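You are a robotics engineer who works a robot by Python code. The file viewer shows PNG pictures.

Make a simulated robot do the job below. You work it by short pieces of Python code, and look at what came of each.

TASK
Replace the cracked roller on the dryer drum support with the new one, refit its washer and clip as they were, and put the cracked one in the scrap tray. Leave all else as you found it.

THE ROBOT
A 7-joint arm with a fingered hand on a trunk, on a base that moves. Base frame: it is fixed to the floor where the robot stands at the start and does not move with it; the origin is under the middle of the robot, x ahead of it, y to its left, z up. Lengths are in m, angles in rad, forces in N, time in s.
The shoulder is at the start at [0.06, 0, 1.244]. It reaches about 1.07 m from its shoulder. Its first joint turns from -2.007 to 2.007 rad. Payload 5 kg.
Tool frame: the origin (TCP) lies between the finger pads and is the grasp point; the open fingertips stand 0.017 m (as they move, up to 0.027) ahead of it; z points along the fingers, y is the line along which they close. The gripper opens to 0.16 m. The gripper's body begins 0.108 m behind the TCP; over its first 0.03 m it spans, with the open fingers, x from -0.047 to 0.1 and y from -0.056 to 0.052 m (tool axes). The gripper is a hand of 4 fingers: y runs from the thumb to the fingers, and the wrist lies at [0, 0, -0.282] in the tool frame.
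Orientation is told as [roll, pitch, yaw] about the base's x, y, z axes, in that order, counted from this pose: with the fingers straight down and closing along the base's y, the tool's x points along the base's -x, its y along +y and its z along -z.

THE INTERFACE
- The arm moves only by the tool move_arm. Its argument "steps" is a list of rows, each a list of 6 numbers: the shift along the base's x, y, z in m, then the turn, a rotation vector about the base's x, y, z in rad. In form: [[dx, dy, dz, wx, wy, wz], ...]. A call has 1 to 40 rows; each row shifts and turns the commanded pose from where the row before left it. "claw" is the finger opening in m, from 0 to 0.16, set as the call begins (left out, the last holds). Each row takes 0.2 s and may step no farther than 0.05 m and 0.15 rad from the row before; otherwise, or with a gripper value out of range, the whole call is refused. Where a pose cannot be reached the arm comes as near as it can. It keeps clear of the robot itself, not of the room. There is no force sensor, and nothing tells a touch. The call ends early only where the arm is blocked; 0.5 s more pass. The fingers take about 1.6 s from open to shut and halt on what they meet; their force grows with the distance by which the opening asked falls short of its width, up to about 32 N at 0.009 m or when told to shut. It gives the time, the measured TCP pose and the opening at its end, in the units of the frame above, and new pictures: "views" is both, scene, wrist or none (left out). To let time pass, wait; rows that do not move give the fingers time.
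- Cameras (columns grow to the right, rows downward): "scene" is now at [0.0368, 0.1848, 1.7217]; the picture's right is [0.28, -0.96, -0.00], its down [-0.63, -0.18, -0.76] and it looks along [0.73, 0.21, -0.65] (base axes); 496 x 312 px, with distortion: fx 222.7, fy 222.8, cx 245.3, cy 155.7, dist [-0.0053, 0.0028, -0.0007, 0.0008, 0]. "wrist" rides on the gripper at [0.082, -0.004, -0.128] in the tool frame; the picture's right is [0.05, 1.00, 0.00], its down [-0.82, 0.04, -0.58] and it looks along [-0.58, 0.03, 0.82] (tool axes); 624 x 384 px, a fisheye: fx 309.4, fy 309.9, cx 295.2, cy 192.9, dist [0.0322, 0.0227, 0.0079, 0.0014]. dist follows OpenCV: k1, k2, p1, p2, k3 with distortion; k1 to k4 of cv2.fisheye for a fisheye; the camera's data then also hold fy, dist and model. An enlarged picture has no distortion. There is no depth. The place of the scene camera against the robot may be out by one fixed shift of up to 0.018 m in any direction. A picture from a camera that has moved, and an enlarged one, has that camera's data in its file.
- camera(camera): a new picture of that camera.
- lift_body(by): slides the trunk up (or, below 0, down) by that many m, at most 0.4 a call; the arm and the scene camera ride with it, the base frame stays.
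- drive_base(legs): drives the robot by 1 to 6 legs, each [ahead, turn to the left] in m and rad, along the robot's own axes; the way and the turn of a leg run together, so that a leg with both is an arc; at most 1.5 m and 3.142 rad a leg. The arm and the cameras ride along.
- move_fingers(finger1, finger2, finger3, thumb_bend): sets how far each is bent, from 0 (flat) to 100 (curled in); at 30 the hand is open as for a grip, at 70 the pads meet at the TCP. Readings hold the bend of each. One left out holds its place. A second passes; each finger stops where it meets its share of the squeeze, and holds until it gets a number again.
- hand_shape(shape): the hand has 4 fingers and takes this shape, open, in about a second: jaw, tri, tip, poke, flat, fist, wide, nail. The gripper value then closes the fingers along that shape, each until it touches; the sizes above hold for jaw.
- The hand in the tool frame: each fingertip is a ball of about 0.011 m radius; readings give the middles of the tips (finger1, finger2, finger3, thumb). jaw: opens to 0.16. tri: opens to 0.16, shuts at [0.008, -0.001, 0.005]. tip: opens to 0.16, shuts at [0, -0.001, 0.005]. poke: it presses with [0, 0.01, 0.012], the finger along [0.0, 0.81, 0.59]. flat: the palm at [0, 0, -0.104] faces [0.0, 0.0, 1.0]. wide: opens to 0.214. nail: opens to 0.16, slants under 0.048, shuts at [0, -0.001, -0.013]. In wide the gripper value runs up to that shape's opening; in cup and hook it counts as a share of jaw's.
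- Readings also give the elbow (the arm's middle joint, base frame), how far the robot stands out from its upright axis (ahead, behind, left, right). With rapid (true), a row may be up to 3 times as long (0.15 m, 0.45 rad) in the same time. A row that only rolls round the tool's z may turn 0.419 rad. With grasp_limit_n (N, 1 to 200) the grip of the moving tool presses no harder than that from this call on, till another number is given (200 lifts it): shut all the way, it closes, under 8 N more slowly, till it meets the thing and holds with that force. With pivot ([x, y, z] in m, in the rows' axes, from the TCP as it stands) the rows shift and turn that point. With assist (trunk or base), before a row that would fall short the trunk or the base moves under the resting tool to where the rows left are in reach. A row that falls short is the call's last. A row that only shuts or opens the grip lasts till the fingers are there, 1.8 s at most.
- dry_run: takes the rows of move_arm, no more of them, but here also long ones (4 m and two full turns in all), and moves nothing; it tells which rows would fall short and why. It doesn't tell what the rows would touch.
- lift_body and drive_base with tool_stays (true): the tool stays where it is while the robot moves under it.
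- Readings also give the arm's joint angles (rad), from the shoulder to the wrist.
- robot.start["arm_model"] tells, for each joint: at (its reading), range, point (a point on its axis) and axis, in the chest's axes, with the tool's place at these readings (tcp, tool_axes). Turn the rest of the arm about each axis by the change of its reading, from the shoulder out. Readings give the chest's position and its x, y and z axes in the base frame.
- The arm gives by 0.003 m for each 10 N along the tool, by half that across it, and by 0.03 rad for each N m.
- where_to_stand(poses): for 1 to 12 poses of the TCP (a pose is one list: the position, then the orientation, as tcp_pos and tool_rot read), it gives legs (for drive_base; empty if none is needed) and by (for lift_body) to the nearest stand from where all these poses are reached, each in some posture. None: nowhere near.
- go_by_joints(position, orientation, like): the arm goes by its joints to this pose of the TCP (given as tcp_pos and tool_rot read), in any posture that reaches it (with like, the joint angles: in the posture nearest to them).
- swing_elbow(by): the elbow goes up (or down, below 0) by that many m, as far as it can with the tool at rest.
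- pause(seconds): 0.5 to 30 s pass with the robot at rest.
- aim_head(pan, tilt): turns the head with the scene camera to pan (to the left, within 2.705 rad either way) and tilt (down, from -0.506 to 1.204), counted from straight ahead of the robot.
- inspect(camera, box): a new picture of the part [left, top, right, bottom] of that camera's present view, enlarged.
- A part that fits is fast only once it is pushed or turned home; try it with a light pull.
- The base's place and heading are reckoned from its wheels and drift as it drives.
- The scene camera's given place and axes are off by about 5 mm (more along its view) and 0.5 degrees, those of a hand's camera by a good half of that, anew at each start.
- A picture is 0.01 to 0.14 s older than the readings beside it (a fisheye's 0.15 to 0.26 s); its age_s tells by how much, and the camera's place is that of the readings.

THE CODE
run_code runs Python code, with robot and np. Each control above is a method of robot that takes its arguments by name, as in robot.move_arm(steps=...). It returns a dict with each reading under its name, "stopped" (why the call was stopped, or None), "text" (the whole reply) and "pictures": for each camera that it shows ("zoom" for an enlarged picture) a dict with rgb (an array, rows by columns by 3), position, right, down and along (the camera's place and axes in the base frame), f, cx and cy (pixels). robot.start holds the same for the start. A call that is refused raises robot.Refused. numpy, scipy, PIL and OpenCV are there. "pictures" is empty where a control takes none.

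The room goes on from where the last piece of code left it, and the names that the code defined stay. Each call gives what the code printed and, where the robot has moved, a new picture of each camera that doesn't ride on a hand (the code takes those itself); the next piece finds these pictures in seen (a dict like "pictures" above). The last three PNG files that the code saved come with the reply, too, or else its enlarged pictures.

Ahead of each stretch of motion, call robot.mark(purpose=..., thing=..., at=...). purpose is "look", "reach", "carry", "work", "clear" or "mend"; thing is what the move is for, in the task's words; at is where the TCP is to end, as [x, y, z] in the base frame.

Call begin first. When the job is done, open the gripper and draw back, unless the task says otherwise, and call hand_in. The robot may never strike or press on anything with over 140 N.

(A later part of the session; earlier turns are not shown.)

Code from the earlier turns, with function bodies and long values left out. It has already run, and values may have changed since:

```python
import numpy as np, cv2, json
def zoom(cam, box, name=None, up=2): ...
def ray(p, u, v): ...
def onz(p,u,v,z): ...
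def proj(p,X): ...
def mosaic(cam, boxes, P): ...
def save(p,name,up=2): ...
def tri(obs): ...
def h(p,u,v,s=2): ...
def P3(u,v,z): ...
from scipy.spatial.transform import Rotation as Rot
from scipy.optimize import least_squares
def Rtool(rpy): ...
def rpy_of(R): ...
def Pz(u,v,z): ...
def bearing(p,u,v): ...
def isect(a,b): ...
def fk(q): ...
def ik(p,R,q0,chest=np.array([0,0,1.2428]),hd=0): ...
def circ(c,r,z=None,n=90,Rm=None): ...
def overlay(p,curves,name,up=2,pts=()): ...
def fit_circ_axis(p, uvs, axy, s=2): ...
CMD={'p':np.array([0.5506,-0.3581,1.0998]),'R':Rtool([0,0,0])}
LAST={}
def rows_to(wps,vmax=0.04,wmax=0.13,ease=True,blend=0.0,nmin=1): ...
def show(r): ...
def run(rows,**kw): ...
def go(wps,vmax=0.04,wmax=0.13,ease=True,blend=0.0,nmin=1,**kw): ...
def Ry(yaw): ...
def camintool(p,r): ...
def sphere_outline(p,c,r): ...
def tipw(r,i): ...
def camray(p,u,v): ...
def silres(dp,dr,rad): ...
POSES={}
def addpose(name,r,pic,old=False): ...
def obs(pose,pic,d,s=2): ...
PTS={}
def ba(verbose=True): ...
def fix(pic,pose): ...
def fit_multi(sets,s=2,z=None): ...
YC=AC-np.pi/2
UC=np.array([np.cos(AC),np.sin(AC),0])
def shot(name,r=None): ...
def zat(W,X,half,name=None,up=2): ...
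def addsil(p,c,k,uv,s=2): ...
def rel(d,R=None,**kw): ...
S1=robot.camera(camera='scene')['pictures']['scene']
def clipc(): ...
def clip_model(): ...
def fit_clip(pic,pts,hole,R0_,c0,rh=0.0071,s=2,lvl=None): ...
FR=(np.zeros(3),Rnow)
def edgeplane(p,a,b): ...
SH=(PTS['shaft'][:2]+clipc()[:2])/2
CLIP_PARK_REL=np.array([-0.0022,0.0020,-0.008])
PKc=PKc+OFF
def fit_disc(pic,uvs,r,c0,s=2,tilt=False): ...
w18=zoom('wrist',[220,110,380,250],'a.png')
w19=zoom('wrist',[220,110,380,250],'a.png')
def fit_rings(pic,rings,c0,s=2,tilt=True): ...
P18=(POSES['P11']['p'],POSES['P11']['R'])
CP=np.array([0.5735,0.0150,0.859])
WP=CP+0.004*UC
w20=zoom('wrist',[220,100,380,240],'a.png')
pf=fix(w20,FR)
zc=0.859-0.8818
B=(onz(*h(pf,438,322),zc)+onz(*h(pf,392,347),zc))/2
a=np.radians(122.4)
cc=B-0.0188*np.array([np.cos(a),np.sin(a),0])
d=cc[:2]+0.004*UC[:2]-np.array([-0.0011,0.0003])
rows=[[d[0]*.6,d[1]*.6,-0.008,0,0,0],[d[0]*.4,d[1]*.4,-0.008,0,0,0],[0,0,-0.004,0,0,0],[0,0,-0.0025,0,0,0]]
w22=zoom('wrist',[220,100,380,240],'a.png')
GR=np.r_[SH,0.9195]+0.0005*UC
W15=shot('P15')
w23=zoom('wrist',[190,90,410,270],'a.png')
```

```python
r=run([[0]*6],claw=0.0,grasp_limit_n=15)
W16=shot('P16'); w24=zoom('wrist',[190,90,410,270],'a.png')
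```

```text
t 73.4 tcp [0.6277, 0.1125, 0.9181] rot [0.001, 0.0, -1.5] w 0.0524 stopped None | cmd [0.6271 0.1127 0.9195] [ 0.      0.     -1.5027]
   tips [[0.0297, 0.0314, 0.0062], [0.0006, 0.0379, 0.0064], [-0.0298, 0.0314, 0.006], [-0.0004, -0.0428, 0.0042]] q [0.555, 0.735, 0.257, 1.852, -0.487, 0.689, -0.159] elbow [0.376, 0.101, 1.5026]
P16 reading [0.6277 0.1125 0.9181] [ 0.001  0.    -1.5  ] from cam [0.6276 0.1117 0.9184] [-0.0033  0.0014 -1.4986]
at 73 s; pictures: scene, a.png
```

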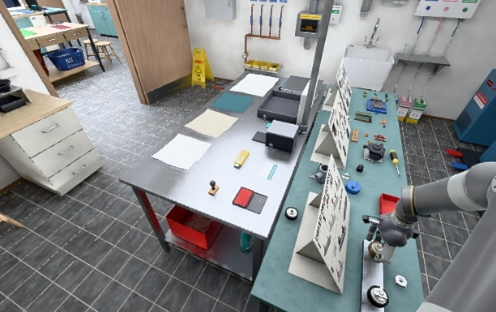

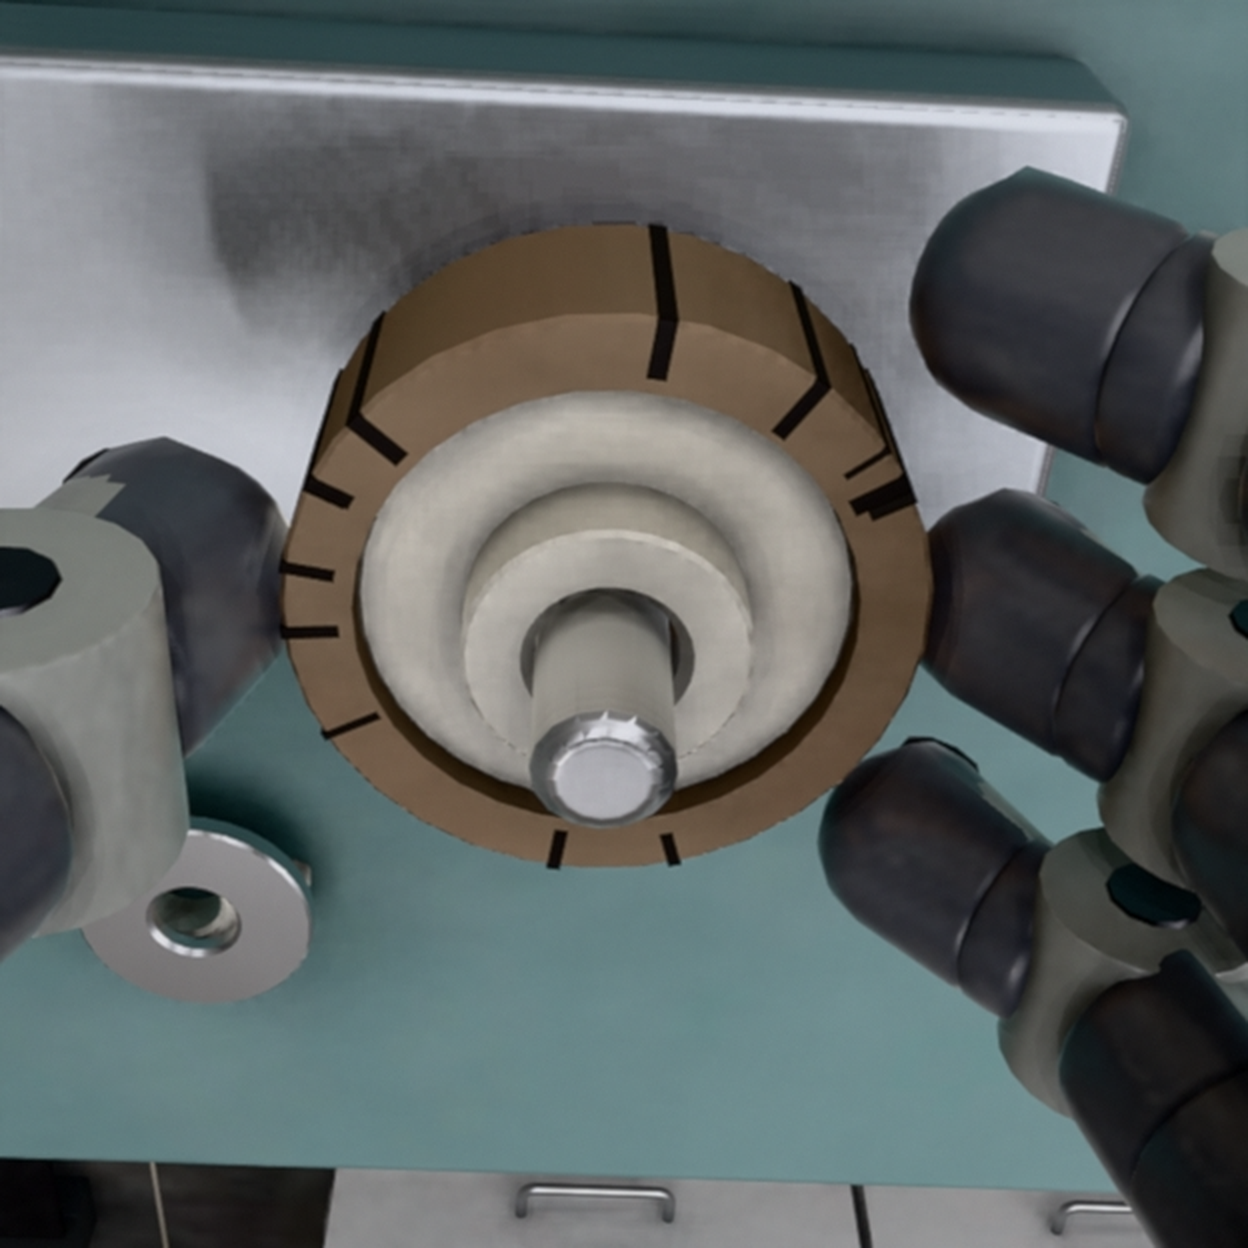

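```python
robot.mark(purpose='work',thing='draw the cracked roller off the shaft',at=(CMD['p']+[0,0,0.058]).tolist())
r=run([[0]*6]+[[0,0,z,0,0,0] for z in (0.003,0.006,0.009,0.01,0.01,0.01,0.007,0.003)])
W17=shot('P17'); w25=zoom('wrist',[190,70,410,270],'a.png')
s1=zat(S1,np.r_[SH,0.935],20,'c.png')
```

```text
t 75.8 tcp [0.6292, 0.1117, 0.9786] rot [-0.001, 0.0, -1.5] w 0.0444 stopped None | cmd [0.6271 0.1127 0.9775] [ 0.      0.     -1.5027]
   tips [[0.0303, 0.0222, 0.0063], [-0.0002, 0.0364, 0.0068], [-0.0301, 0.0184, 0.0063], [-0.0002, -0.0412, 0.0046]] q [0.599, 0.625, 0.312, 1.857, -0.496, 0.819, -0.216] elbow [0.3462, 0.1061, 1.534]
P17 reading [0.6292 0.1117 0.9786] [-0.001  0.    -1.5  ] from cam [0.6284 0.1115 0.9774] [-0.0019 -0.0004 -1.4993]
at 76 s; pictures: scene, a.png, c.png
```

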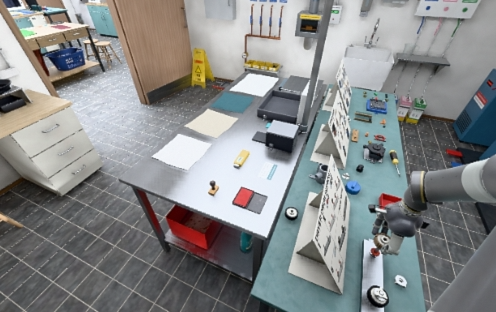

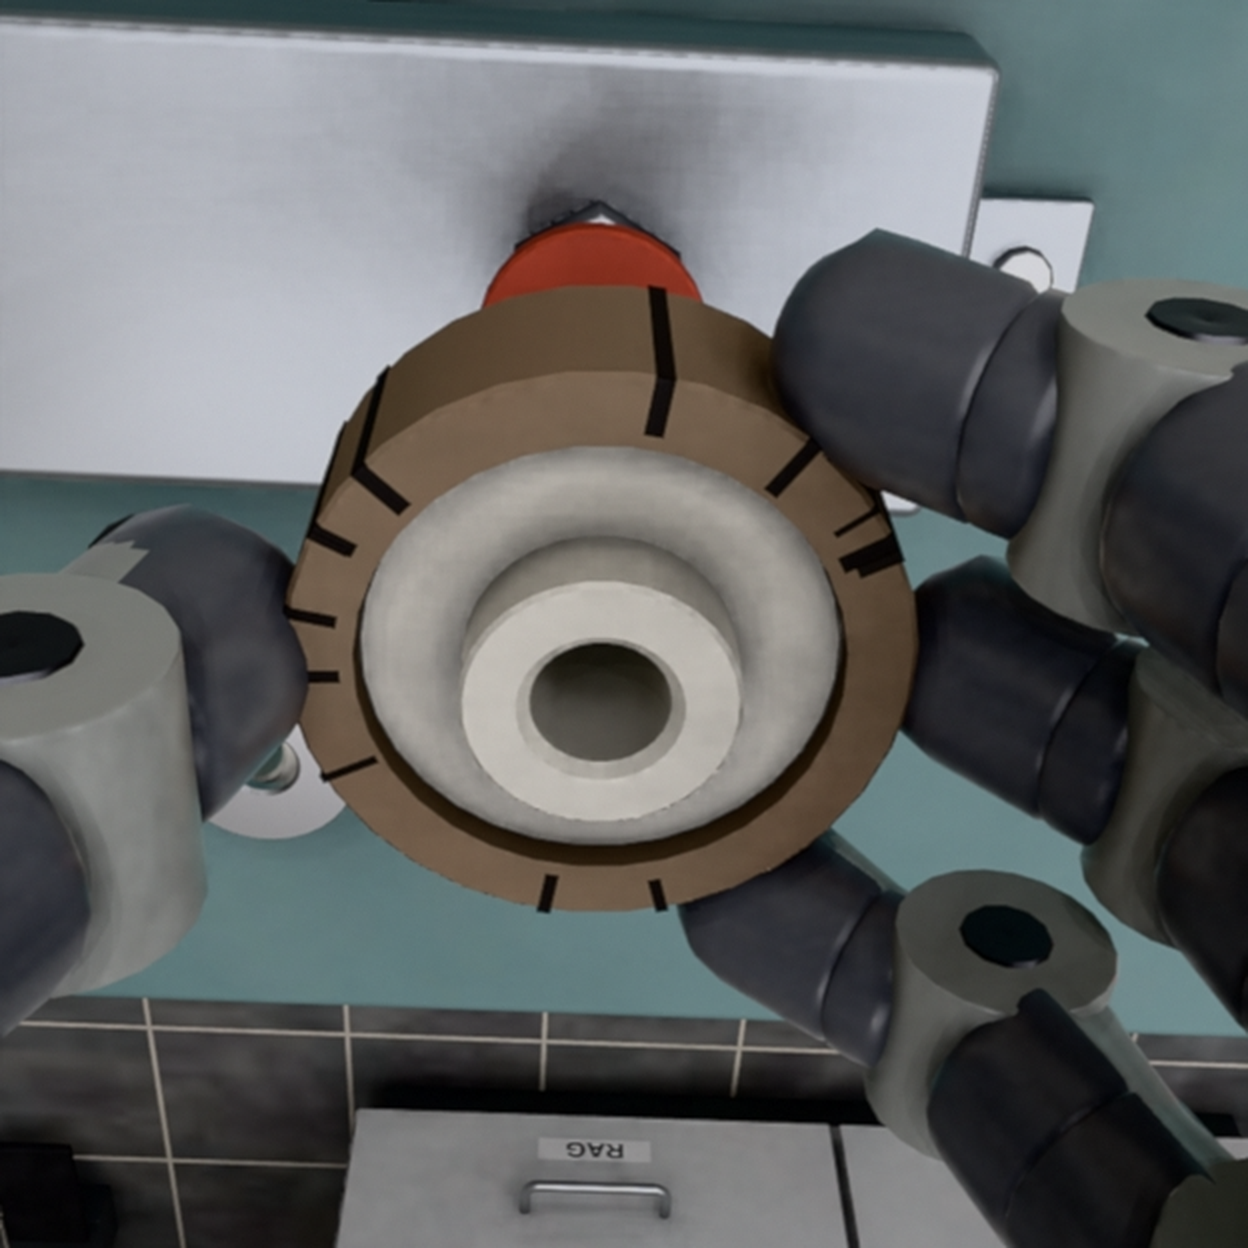

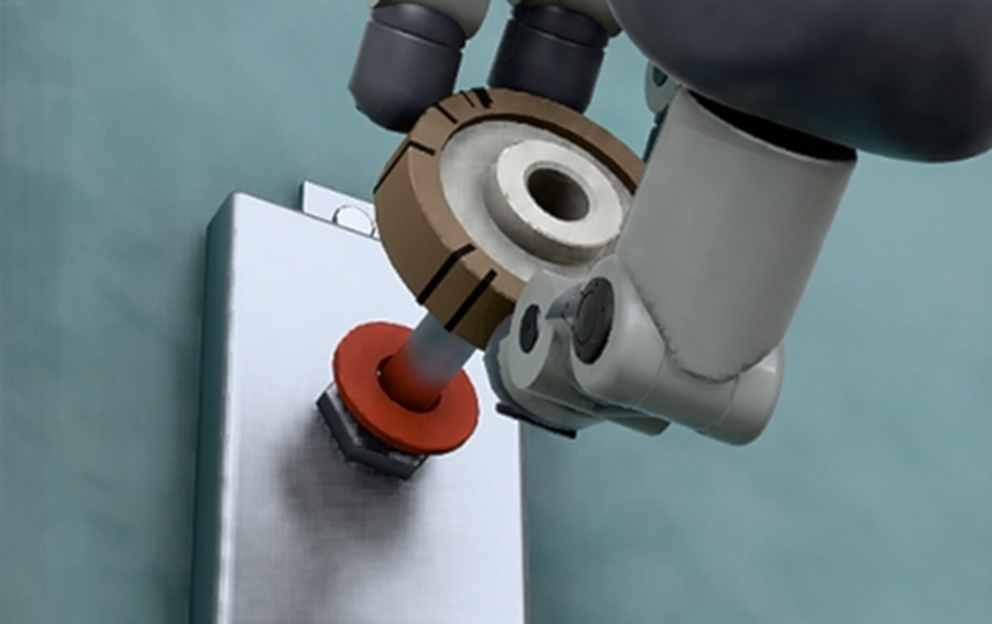

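```python
def roller_fit(pic,outer,inner,hub,hole,c0=[0,0,0]):
    return fit_rings(pic,[(outer,0.0296,0),(inner,0.0229,0),(hub,0.0128,0.0063),(hole,0.0078,0.0063)],c0)
print('seated',roller_fit(fix(w23,FR),[(600,294),(430,335),(770,332),(923,570),(850,730),(610,846),(380,770),(284,590)],[(605,372),(354,570),(853,575)],[(605,516),(464,630),(747,633)],[(517,635),(603,566),(690,637)]))
print('gripped',roller_fit(fix(w24,FR),[(605,312),(435,353),(775,350),(933,590),(858,752),(612,867),(382,792),(282,610)],[(608,390),(353,590),(859,595)],[(608,537),(467,650),(752,653)],[(520,657),(607,587),(695,659)]))
print('lifted',roller_fit(fix(w25,FR),[(595,370),(430,412),(770,410),(918,640),(840,815),(600,912),(385,843)],[(600,446),(355,650),(847,655),(600,866)],[(600,586),(463,700),(739,703),(600,820)],[(515,706),(600,637),(686,708),(600,779)]))
```

```text
seated (array([-1.1892,  1.4859, -1.0338]), array([ 1.8955, -0.5847]), np.float64(0.6))
gripped (array([-0.8226,  1.1869,  1.9868]), array([ 1.7224, -0.7172]), np.float64(0.48))
lifted (array([-1.3479,  0.9401, -0.1113]), array([ 0.7117, -0.1856]), np.float64(0.4))
at 76 s; pictures: none, as the robot has not moved
```

```python
OP=np.array([0.749,0.020,0.8715])
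robot.mark(purpose='carry',thing='cracked roller, to the bench beside the support until it is scrapped',at=OP.tolist())
rows=rows_to([([OP[0],OP[1],0.985],None),(OP+[0,0,0.008],None)],vmax=0.035,blend=0.06)+[[0,0,-0.005,0,0,0],[0,0,-0.003,0,0,0]]
r=run(rows)
W18=shot('P18'); save(W18,'b.png'); w26=zoom('wrist',[190,70,410,270],'a.png')
```

```text
t 78.2 tcp [0.7477, 0.0211, 0.8768] rot [0.003, -0.001, -1.5] w 0.0442 stopped None | cmd [0.749  0.02   0.8715] [ 0.      0.     -1.5027]
   tips [[0.0298, 0.021, 0.0058], [-0.0002, 0.0364, 0.0068], [-0.0297, 0.0178, 0.0063], [-0.0002, -0.0412, 0.0046]] q [0.604, 1.068, 0.243, 1.281, -0.545, 0.962, -0.417] elbow [0.4353, 0.0605, 1.3946]
P18 reading [0.7477 0.0211 0.8768] [ 0.003 -0.001 -1.5  ] from cam [0.7464 0.0198 0.8759] [ 0.0023 -0.0004 -1.5005]
at 78 s; pictures: scene, b.png, a.png
```

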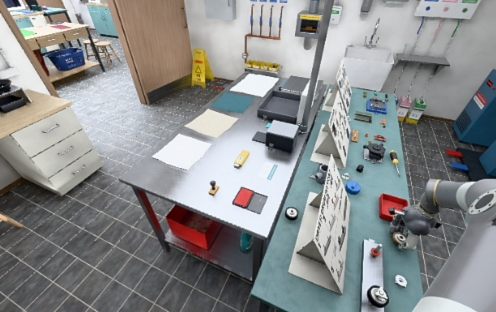

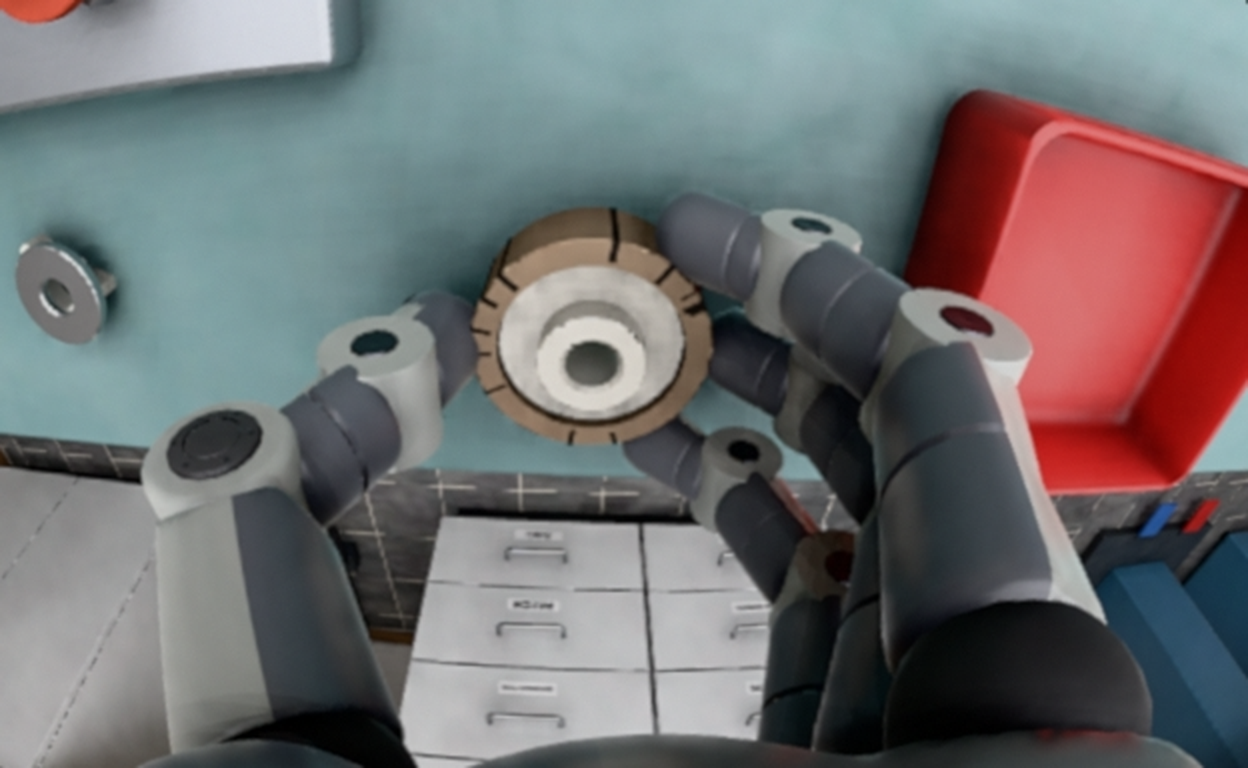

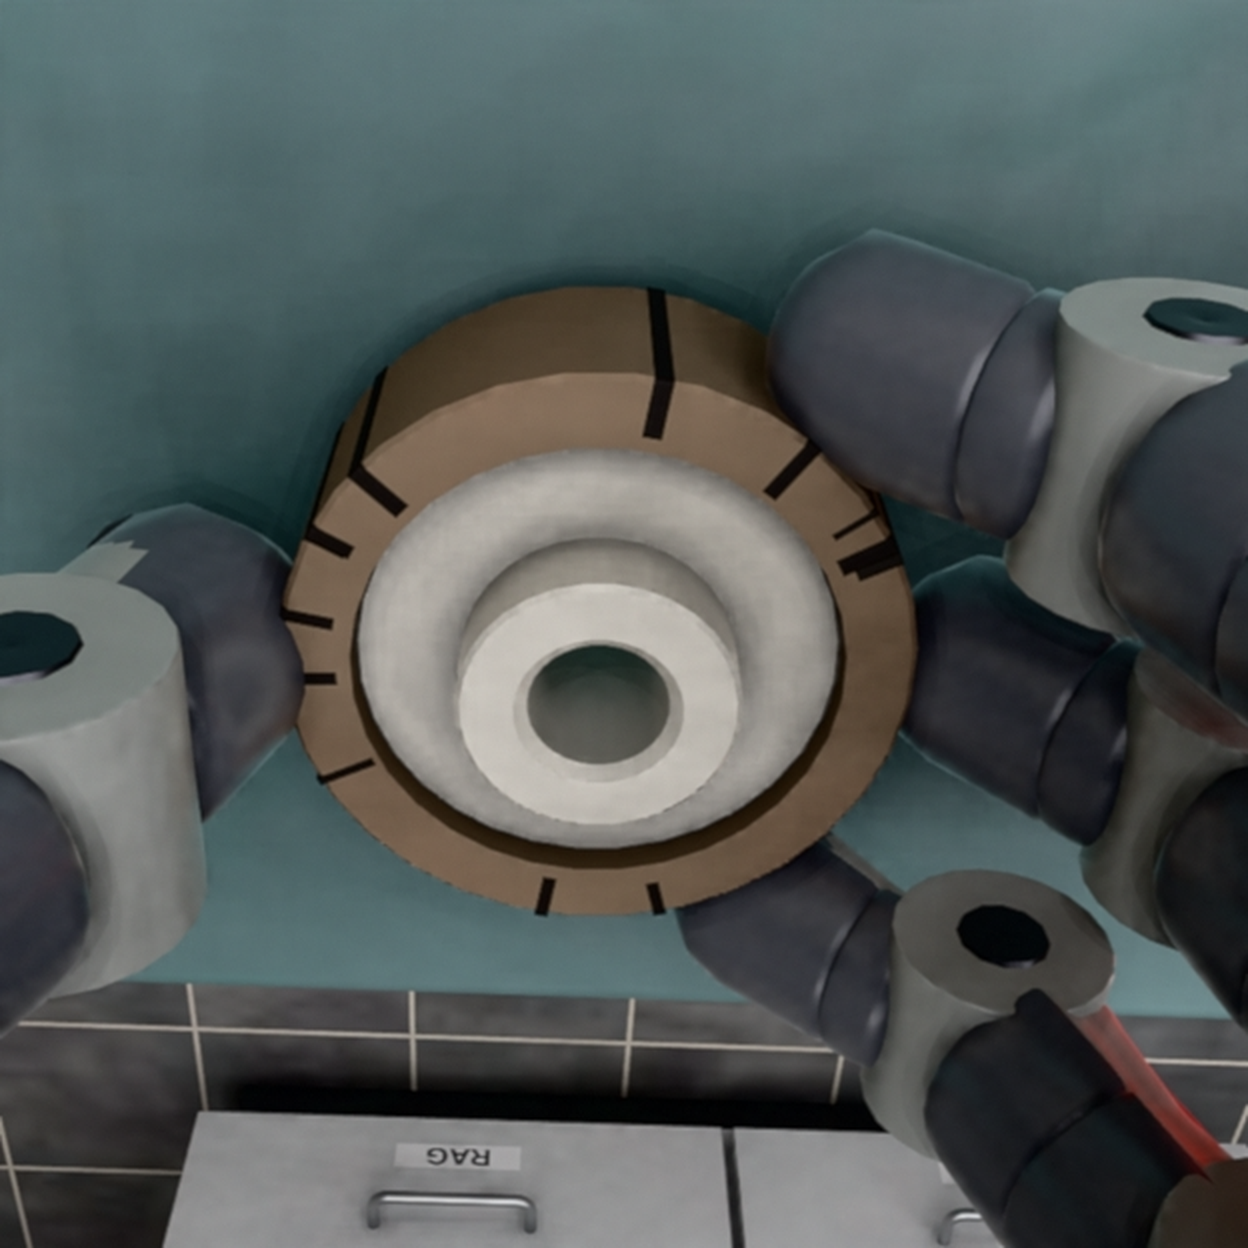

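```python
robot.mark(purpose='clear',thing='cracked roller',at=(CMD['p']+[0,0,0.005]).tolist())
r=run([[0,0,0.0045,0,0,0],[0]*6,[0]*6,[0]*6],claw=0.076)
OPc=CMD['p'].copy()
W19=shot('P19'); w27=zoom('wrist',[190,70,410,270],'a.png')
S2=robot.camera(camera='scene')['pictures']['scene']
s2=zoom('scene',[270,150,400,300],'b.png',3)
s3=zoom('scene',[272,200,312,226],'c.png',2)
s4=zoom('scene',[355,238,395,264])
```

```text
t 79.4 tcp [0.7479, 0.021, 0.8764] rot [0.001, -0.003, -1.5] w 0.0774 stopped None | cmd [0.749 0.02  0.876] [ 0.      0.     -1.5027]
   tips [[0.0299, 0.0481, 0.0064], [0.0006, 0.049, 0.0058], [-0.0298, 0.0474, 0.0057], [0.0, -0.0525, 0.0034]] q [0.602, 1.065, 0.241, 1.286, -0.545, 0.96, -0.415] elbow [0.4337, 0.0596, 1.398]
P19 reading [0.7479 0.021  0.8764] [ 0.001 -0.003 -1.5  ] from cam [0.7466 0.0197 0.8757] [ 0.002  -0.0006 -1.5004]
at 79 s; pictures: scene, a.png, b.png, c.png
```

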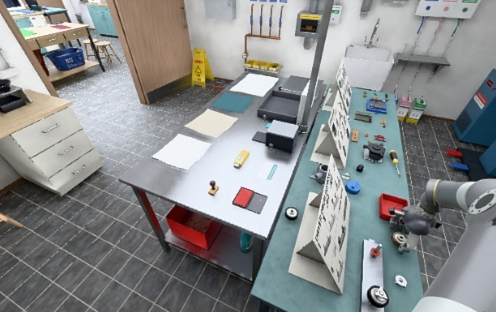

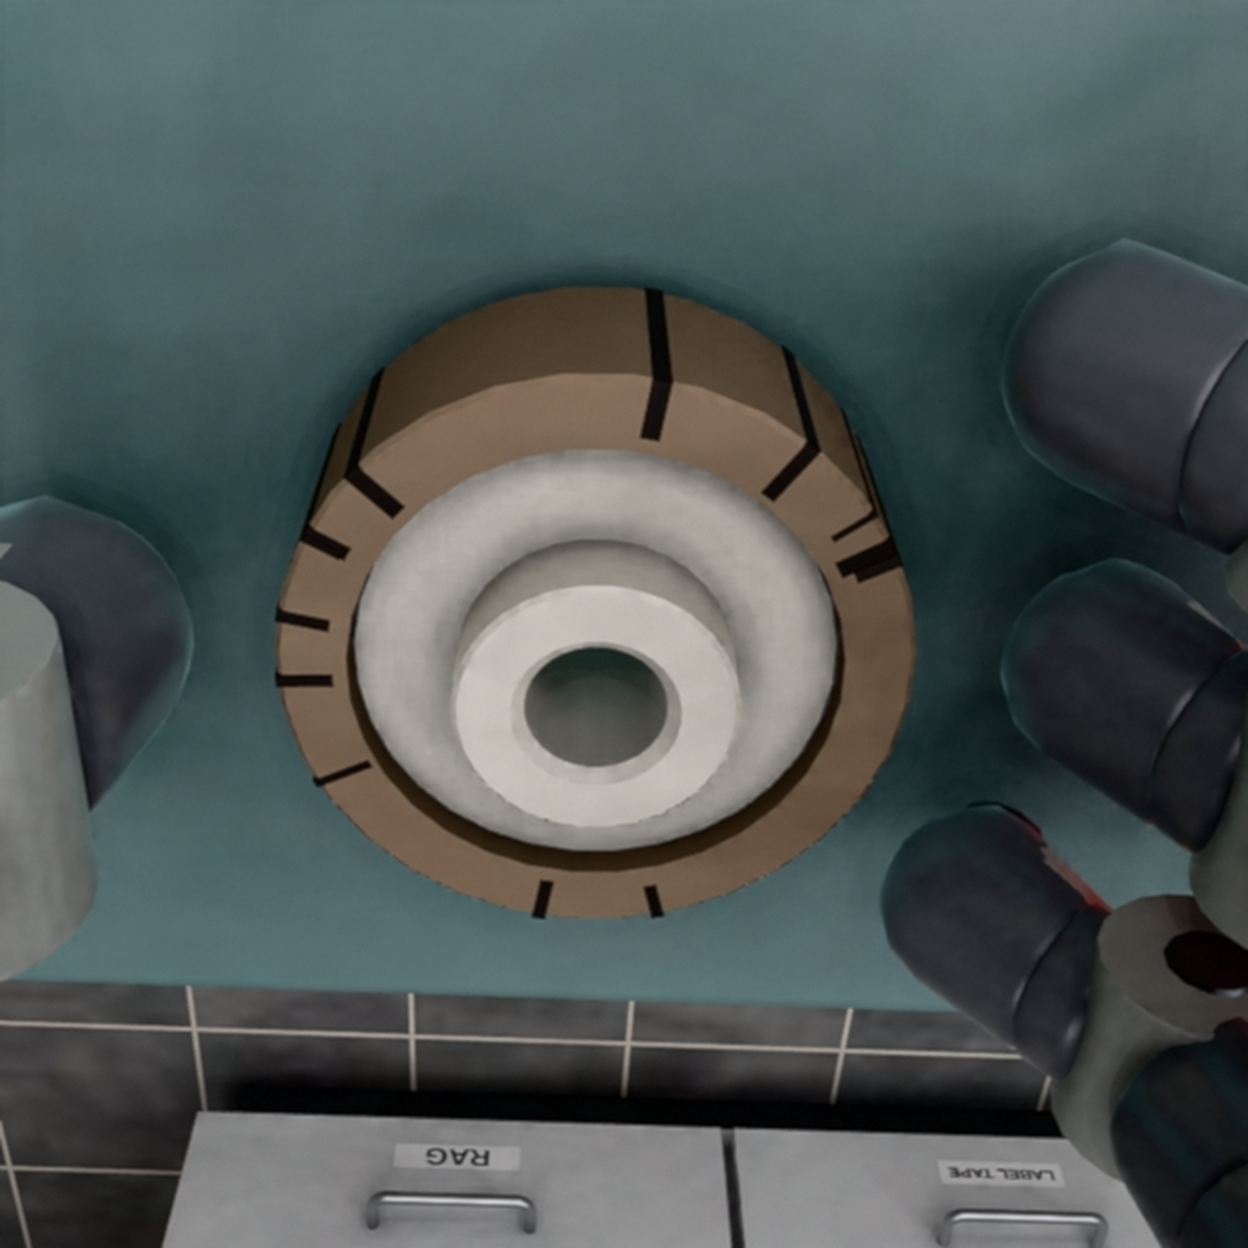

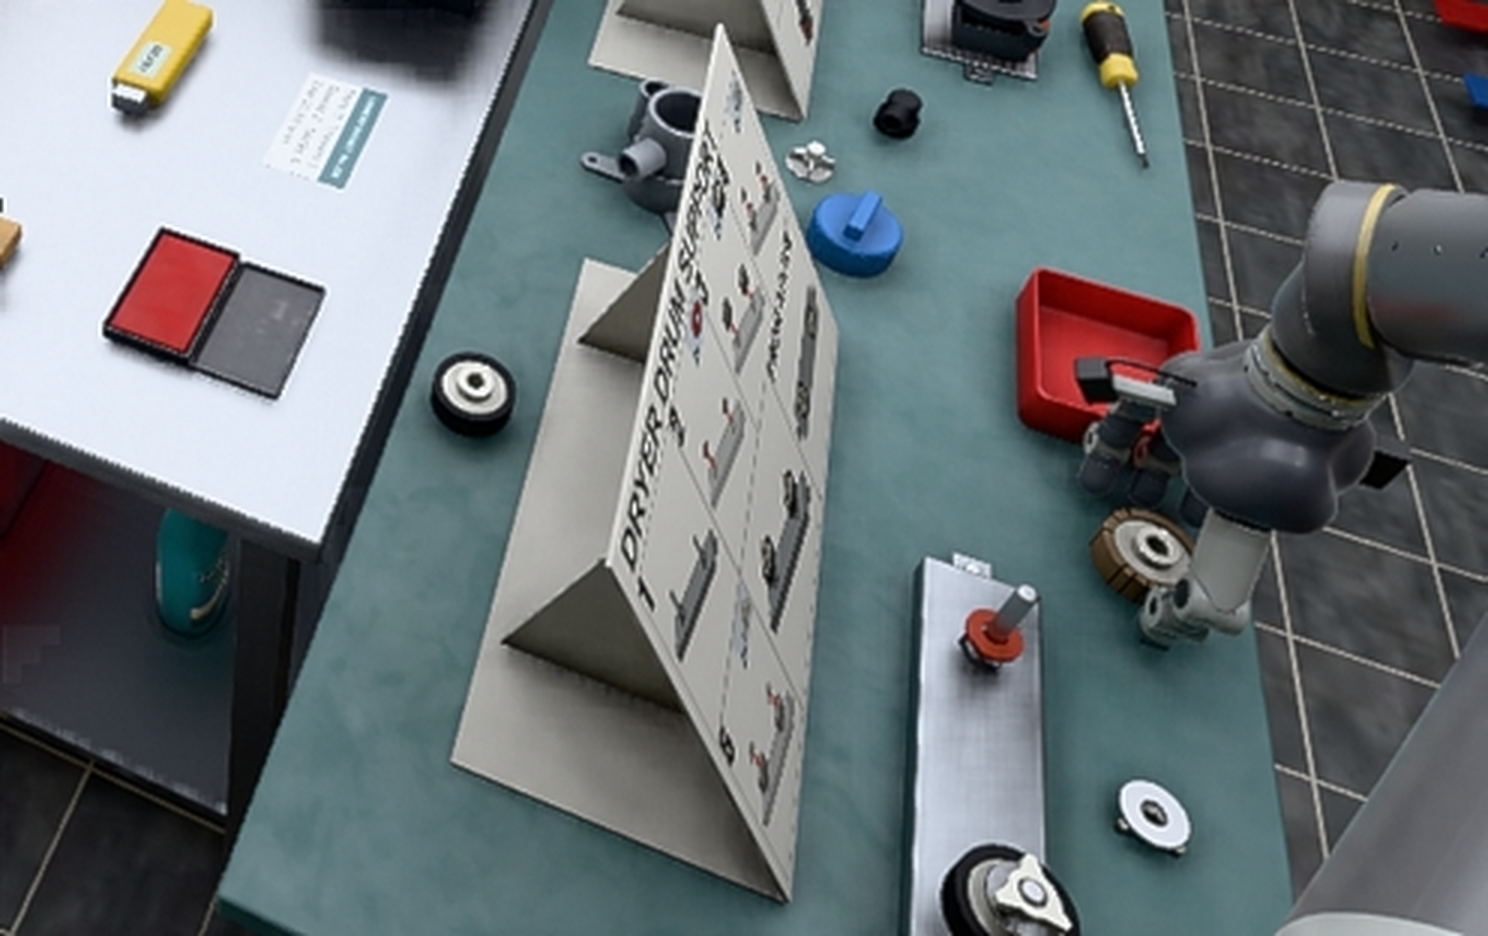

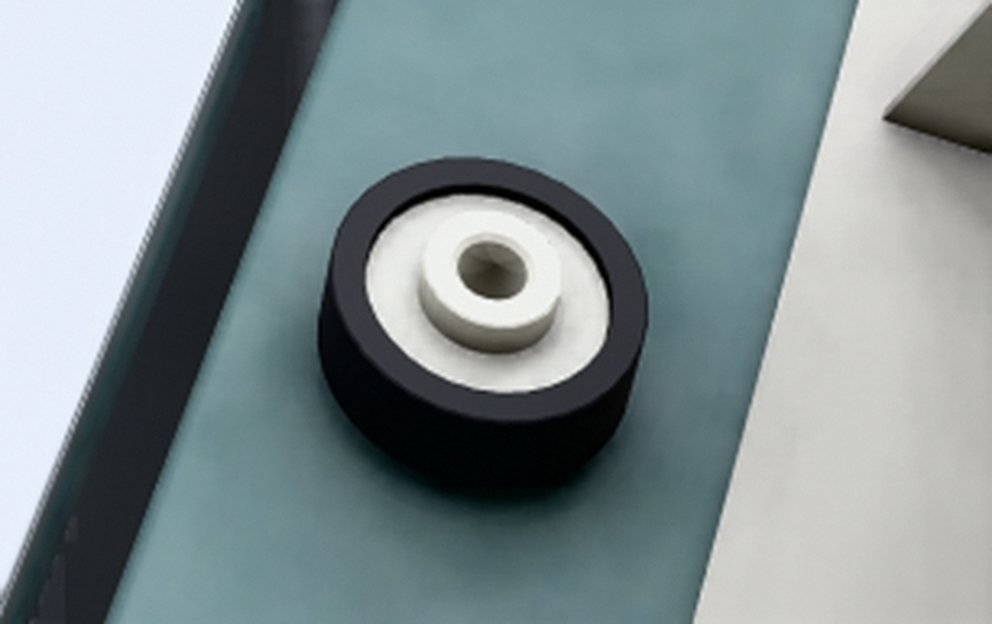

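```python
known=[(PTS['shaft'],(1026,593)),(np.array([0.5762,0.0147,0.8625]),(1154,812)),(PTS['gshaft'],(1033,888)),(np.array([0.8565,0.2272,0.849]),(838,330)),(np.array([0.7460,0.0208,0.883]),(1157,545))]
def shifted(p,d,w=np.zeros(3)):
    q=dict(p); q['position']=p['position']+d; R=Rot.from_rotvec(w).as_matrix()
    for k in('right','down','along'): q[k]=R@p[k]
    return q
s=least_squares(lambda x: np.r_[np.concatenate([(proj(shifted(s2,x[:3],x[3:]),X)[0]-np.array(h(s2,*uv,3)[1:]))/0.7 for X,uv in known]),x[:3]/0.012,x[3:]/0.008],np.zeros(6),x_scale=0.01)
SC=s.x; print(SC,s.fun.round(1))
s2f=shifted(s2,SC[:3],SC[3:]); s3f=shifted(s3,SC[:3],SC[3:])
NR=onz(*h(s3f,493,264),0.883); print('new roller',NR)
def P2_(u,v,z): return onz(*h(s2f,u,v,3),z)
print('card base',P2_(452,762,0.851),P2_(584,259,0.851),P2_(790,902,0.85),P2_(838,330,0.85),'ribs',P2_(502,642,.852),P2_(578,342,.852))
for z in (1.09,1.11,1.13): print(z,P2_(607,563,z),P2_(720,25,z))
print('white table edge',P2_(320,540,0.87),P2_(530,0,0.87),'bench left edge',P2_(220,897,0.85),P2_(555,0,0.85))
s5=zoom('scene',[375,175,465,260],'a.png',3)
```

```text
[-0.0062 -0.0066  0.0018 -0.0044  0.0029  0.0083] [ 0.8 -0.9 -0.4 -1.1 -0.2  1.1 -0.8  1.1  0.5 -0.1 -0.5 -0.5  0.2 -0.5
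  0.4  1. ]
new roller [0.6583 0.4548 0.883 ]
card base [0.4153 0.3814 0.851 ] [0.8343 0.4196 0.851 ] [0.434 0.189 0.85 ] [0.8585 0.2266 0.85  ] ribs [0.4992 0.3782 0.852 ] [0.7508 0.4009 0.852 ]
1.09 [0.435  0.3416 1.09  ] [0.8704 0.3788 1.09  ]
1.11 [0.4225 0.3423 1.11  ] [0.8442 0.3784 1.11  ]
1.13 [0.41  0.343 1.13 ] [0.8179 0.3779 1.13  ]
white table edge [0.4989 0.506  0.87  ] [1.1101 0.5545 0.87  ] bench left edge [0.2861 0.4716 0.85  ] [1.1469 0.5371 0.85  ]
at 79 s; pictures: a.png
```

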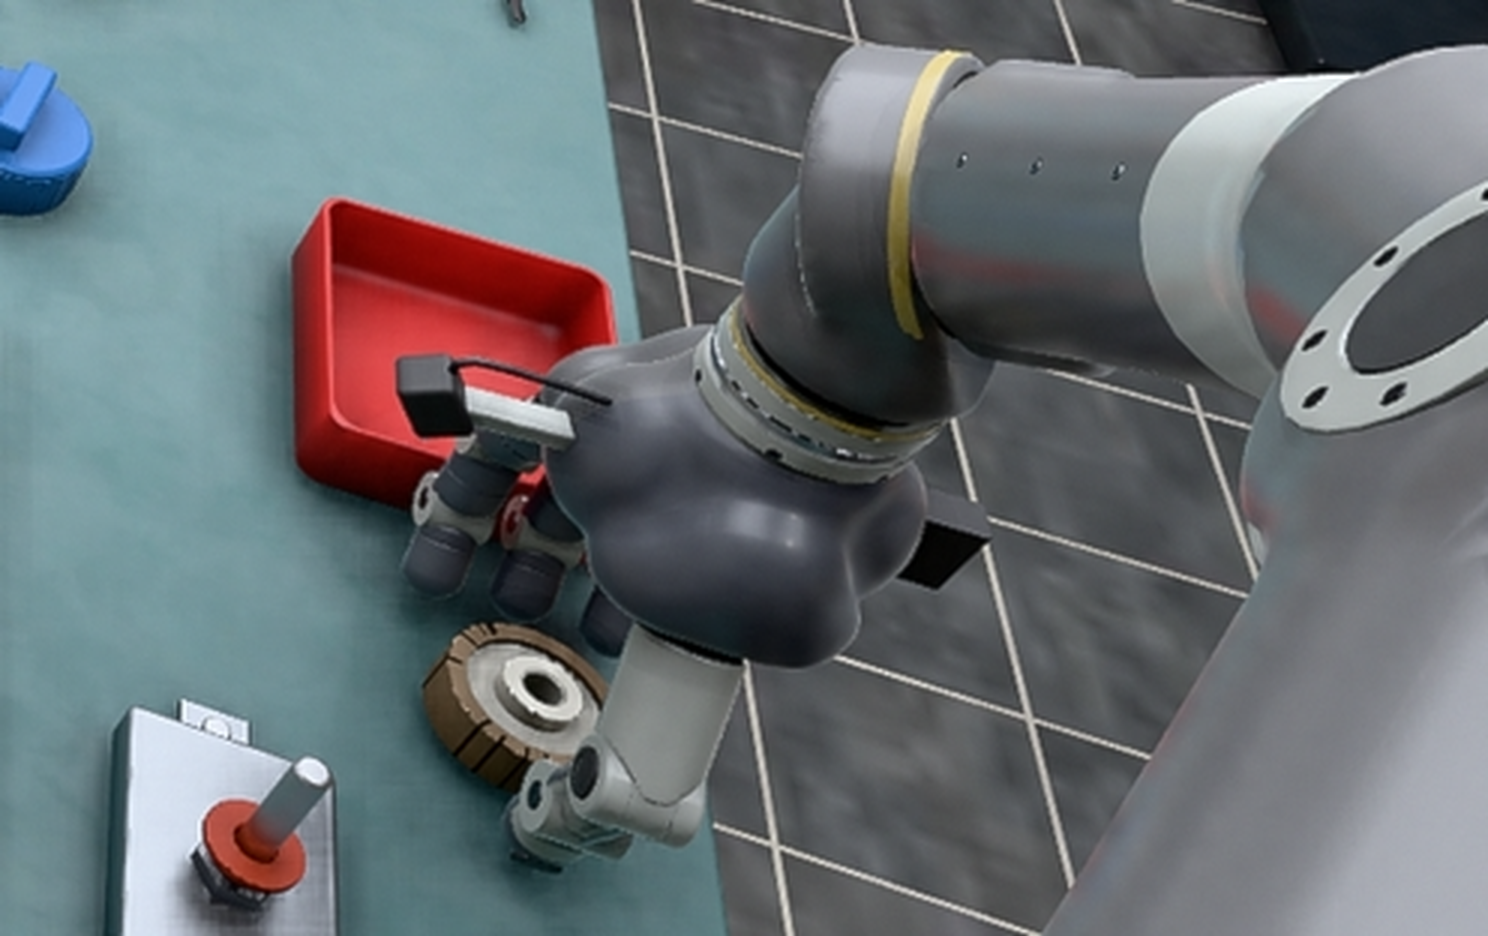

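```python
s5f=shifted(s5,SC[:3],SC[3:]); pT=(np.array(LAST['tcp_pos'])+POSES['P19']['p'])/2; RT=Ry(YC)
def intool(p,u,v,s,ytool):
    d=RT.T@ray(*h(p,u,v,s)); o=RT.T@(p['position']-pT); t=(ytool-o[1])/d[1]; return o+t*d
for nm,uv in (('block outer near',(990,540)),('block outer far',(980,503)),('block low',(937,589)),('camera',(400,395)),('camera',(435,435)),('palm right',(927,500)),('flange right',(945,425)),('wrist right',(993,375))):
    print(nm,[intool(s5f,*uv,3,y) for y in (-0.02,0,0.02)])
chest=np.array(LAST['chest position']); q=np.array(LAST['joint angles'])
for nm,p in (('over',[0.66,0.3,1.17]),('over2',[0.66,0.455,1.15]),('new',[0.658,0.455,0.876])):
    q,e,pts=ik(np.array(p),Ry(YC),q,chest,0.195); print(nm,q.round(2),round(e,4),'elbow',pts[3],'wrist',pts[5])
```

```text
block outer near [array([-0.0563, -0.02  , -0.1686]), array([-0.0698,  0.    , -0.1482]), array([-0.0833,  0.02  , -0.1277])]
block outer far [array([-0.0466, -0.02  , -0.183 ]), array([-0.0598, -0.    , -0.163 ]), array([-0.073,  0.02 , -0.143])]
block low [array([-0.0561, -0.02  , -0.14  ]), array([-0.0696, -0.    , -0.1186]), array([-0.083 ,  0.02  , -0.0973])]
camera [array([ 0.1038, -0.02  , -0.1517]), array([ 0.0952,  0.    , -0.1308]), array([ 0.0865,  0.02  , -0.1098])]
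camera [array([ 0.0879, -0.02  , -0.1381]), array([ 0.0787,  0.    , -0.1167]), array([ 0.0696,  0.02  , -0.0953])]
palm right [array([-0.0353, -0.02  , -0.1775]), array([-0.0481,  0.    , -0.1573]), array([-0.061 ,  0.02  , -0.1371])]
flange right [array([-0.0239, -0.02  , -0.2109]), array([-0.0364, -0.    , -0.1918]), array([-0.0489,  0.02  , -0.1726])]
wrist right [array([-0.0237, -0.02  , -0.2365]), array([-0.0362,  0.    , -0.2181]), array([-0.0487,  0.02  , -0.1997])]
over [ 0.31  0.44  0.4   1.59 -0.57  1.36 -0.12] 0.0 elbow [0.3028 0.1864 1.5766] wrist [0.66   0.3001 1.4517]
over2 [ 0.03  0.59  0.41  1.42 -0.64  1.4   0.14] 0.0 elbow [0.3427 0.2484 1.5446] wrist [0.66   0.4551 1.4317]
new [-0.02  0.97  0.32  1.53 -0.63  0.83  0.44] 0.0 elbow [0.4336 0.2785 1.4308] wrist [0.658  0.4551 1.1577]
at 79 s; pictures: none, as the robot has not moved
```

```python
ca=np.array([0.434,0.189,0.85]); cb=np.array([0.8585,0.2266,0.85]); cr=np.array([0.4215,0.3425,1.11])
ex=(cb-ca); LX=np.linalg.norm(ex); ex/=LX; ey=cr-ca; ey-=ex*(ey@ex); LY=np.linalg.norm(ey); ey/=LY
def card_dist(P):
    P=np.atleast_2d(P)-ca; a=np.clip(P@ex,0,LX); b=np.clip(P@ey,0,LY); return np.linalg.norm(P-np.outer(a,ex)-np.outer(b,ey),axis=1).min()
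HP=np.array([[x,y,z] for x in(-0.045,0.045) for y in(-0.07,0.07) for z in (0.028,-0.03)]+[[x,y,z] for x in(-0.05,0.05) for y in(-0.1,0.1) for z in (-0.06,-0.1)]+[[-0.07,0,z] for z in(-0.12,-0.14,-0.165)]+[[0.105,0,-0.12],[0.105,0,-0.15]]+[[x,0,z] for x in(-0.055,0.055) for z in(-0.2,-0.22,-0.24,-0.26,-0.28)])
def clearance(rows):
    p=CMD['p'].copy(); R=CMD['R'].copy(); out=[]
    for x in rows:
        m=9
        for t in (0.25,0.5,0.75,1): m=min(m,card_dist(p+t*np.array(x[:3])+HP@R.T))
        p=p+np.array(x[:3]); R=Rot.from_rotvec(x[3:]).as_matrix()@R; out.append(round(m,3))
    return out
rows=rows_to([([0.749,0.02,0.95],None),([0.71,0.22,1.185],None),([0.658,0.485,1.185],None),([0.658,0.475,0.945],None)],vmax=0.045,blend=0.055)
print(len(rows),clearance(rows)); print(robot.dry_run(steps=rows)['text'])
```

```text
21 [np.float64(0.15), np.float64(0.152), np.float64(0.157), np.float64(0.152), np.float64(0.145), np.float64(0.137), np.float64(0.129), np.float64(0.121), np.float64(0.108), np.float64(0.08), np.float64(0.052), np.float64(0.047), np.float64(0.053), np.float64(0.047), np.float64(0.051), np.float64(0.066), np.float64(0.071), np.float64(0.063), np.float64(0.045), np.float64(0.042), np.float64(0.041)]
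every row is in reach
fingertips at the last pose, as now bent (base frame): [[0.704, 0.508, 0.939], [0.707, 0.478, 0.939], [0.707, 0.448, 0.939], [0.605, 0.471, 0.941]]
at 79 s; pictures: scene
```

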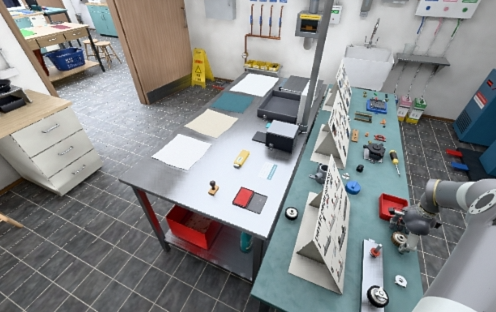

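```python
robot.mark(purpose='reach',thing='new roller',at=[0.658,0.455,0.876])
r=run(rows,claw=0.082)
W20=shot('P20'); save(W20,'b.png'); w28=zat(W20,NR,70,'a.png')
```

```text
t 84.1 tcp [0.6566, 0.4736, 0.9452] rot [0.001, -0.003, -1.5] w 0.0809 stopped None | cmd [0.658 0.475 0.945] [ 0.      0.     -1.5027]
   tips [[0.0309, 0.051, 0.0065], [-0.0002, 0.0504, 0.0062], [-0.03, 0.0514, 0.0058], [0.0, -0.0525, 0.0034]] q [-0.026, 0.866, 0.363, 1.517, -0.635, 0.967, 0.396] elbow [0.4132, 0.2762, 1.4649]
P20 reading [0.6566 0.4736 0.9452] [ 0.001 -0.003 -1.5  ] from cam [0.6566 0.4716 0.9437] [ 0.0008 -0.0025 -1.4995]
at 84 s; pictures: scene, b.png, a.png
```

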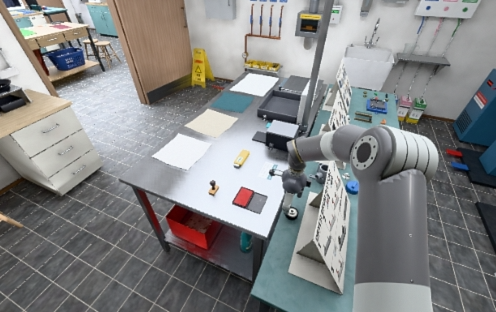

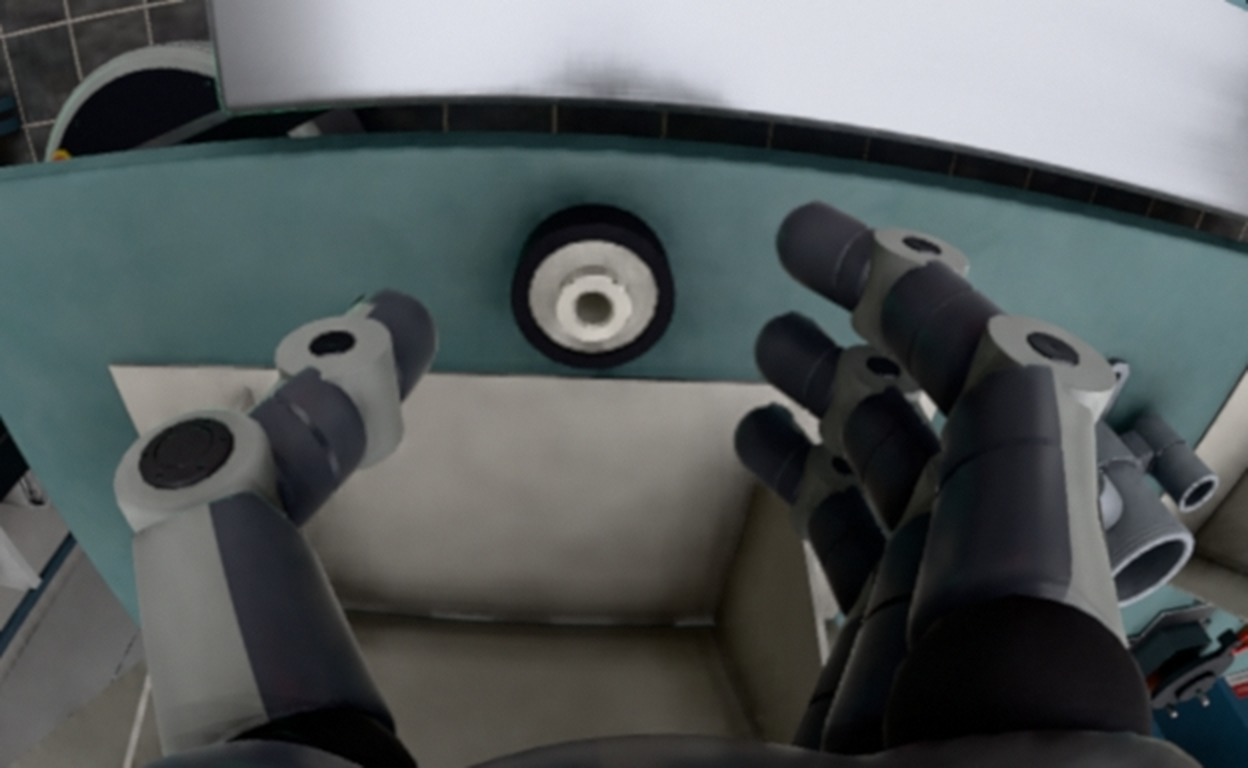

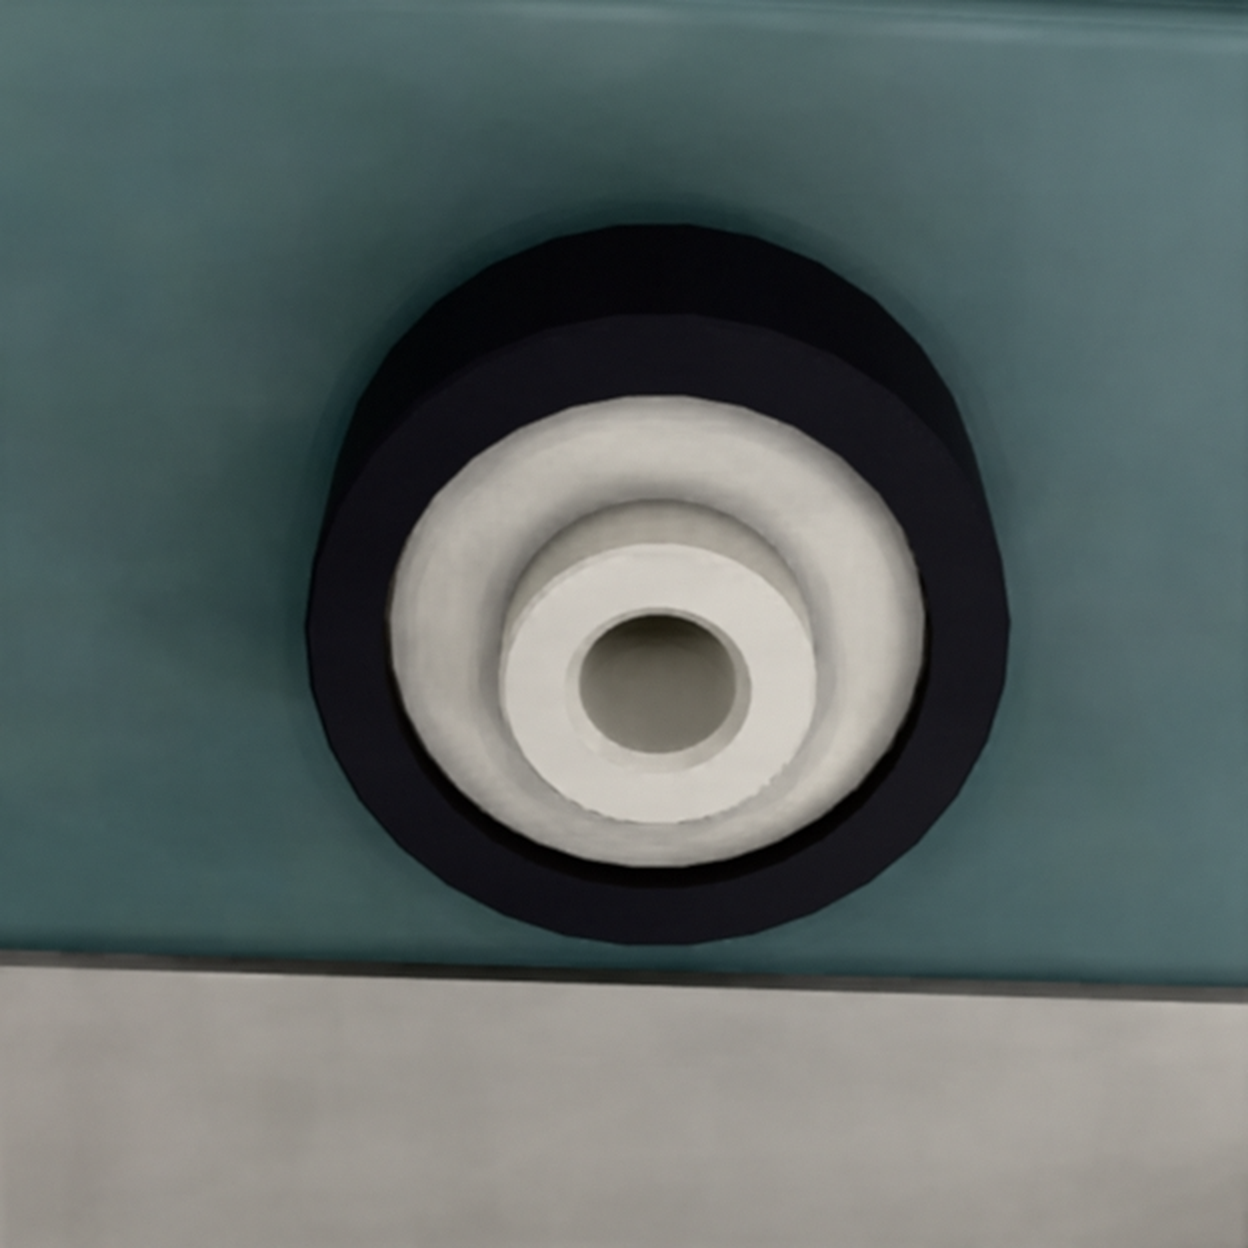

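```python
pf=fix(w28,FR); z0=POSES['P20']['p'][2]
print(roller_fit(pf,[(660,314),(480,362),(840,362),(1010,625),(930,835),(660,945),(400,845),(305,625)],[(660,394),(385,622),(932,622),(660,888)],[(658,548),(502,685),(816,685),(658,825)],[(566,688),(658,607),(751,688),(658,773)],[0,-0.018,-0.068]))
e=onz(*h(pf,658.5,688),0.883-z0); print('hole from tcp',e*1000, POSES['P20']['p']+e)
ref=onz(*h(fix(w27,FR),596,712),0.883-0.876); print('ref',ref*1000)
Wf=fix(W20,(POSES['P20']['p'],POSES['P20']['R']))
print('white table corner',tri([h(Wf,226,106),h(s2f,320,540,3)]))
GN=np.r_[(POSES['P20']['p']+e)[:2],0.8735]+0.001*UC
print(GN)
rows=rows_to([(GN+[0,0.002,0.04],None),(GN+[0,0,0.005],None)],vmax=0.018,blend=0.02)+[[0,0,-0.0035,0,0,0],[0,0,-0.0015,0,0,0]]
print(min(clearance(rows)))
r=run(rows)
W21=shot('P21'); w29=zoom('wrist',[190,70,410,270],'a.png')
```

```text
(array([  1.8287, -20.4502, -68.7871]), array([-0.3338, -0.5881]), np.float64(0.31))
hole from tcp [  1.6903 -19.6228 -61.4559] [0.6583 0.453  0.883 ]
ref [-1.7713  1.1142  7.    ]
white table corner (array([0.5102, 0.5098, 0.8488]), [0.0003, 0.0003])
[0.6593 0.453  0.8735]
0.034
t 85.9 tcp [0.66, 0.4536, 0.8742] rot [0.001, -0.003, -1.5] w 0.0809 stopped None | cmd [0.6593 0.453  0.8735] [ 0.      0.     -1.5027]
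   tips [[0.0309, 0.051, 0.0065], [-0.0002, 0.0504, 0.0062], [-0.03, 0.0514, 0.0058], [0.0, -0.0525, 0.0034]] q [-0.019, 0.974, 0.323, 1.524, -0.632, 0.829, 0.433] elbow [0.433, 0.2803, 1.4283]
P21 reading [0.66   0.4536 0.8742] [ 0.001 -0.003 -1.5  ] from cam [0.6591 0.4521 0.8738] [ 0.0004 -0.0016 -1.4987]
at 86 s; pictures: scene, a.png
```

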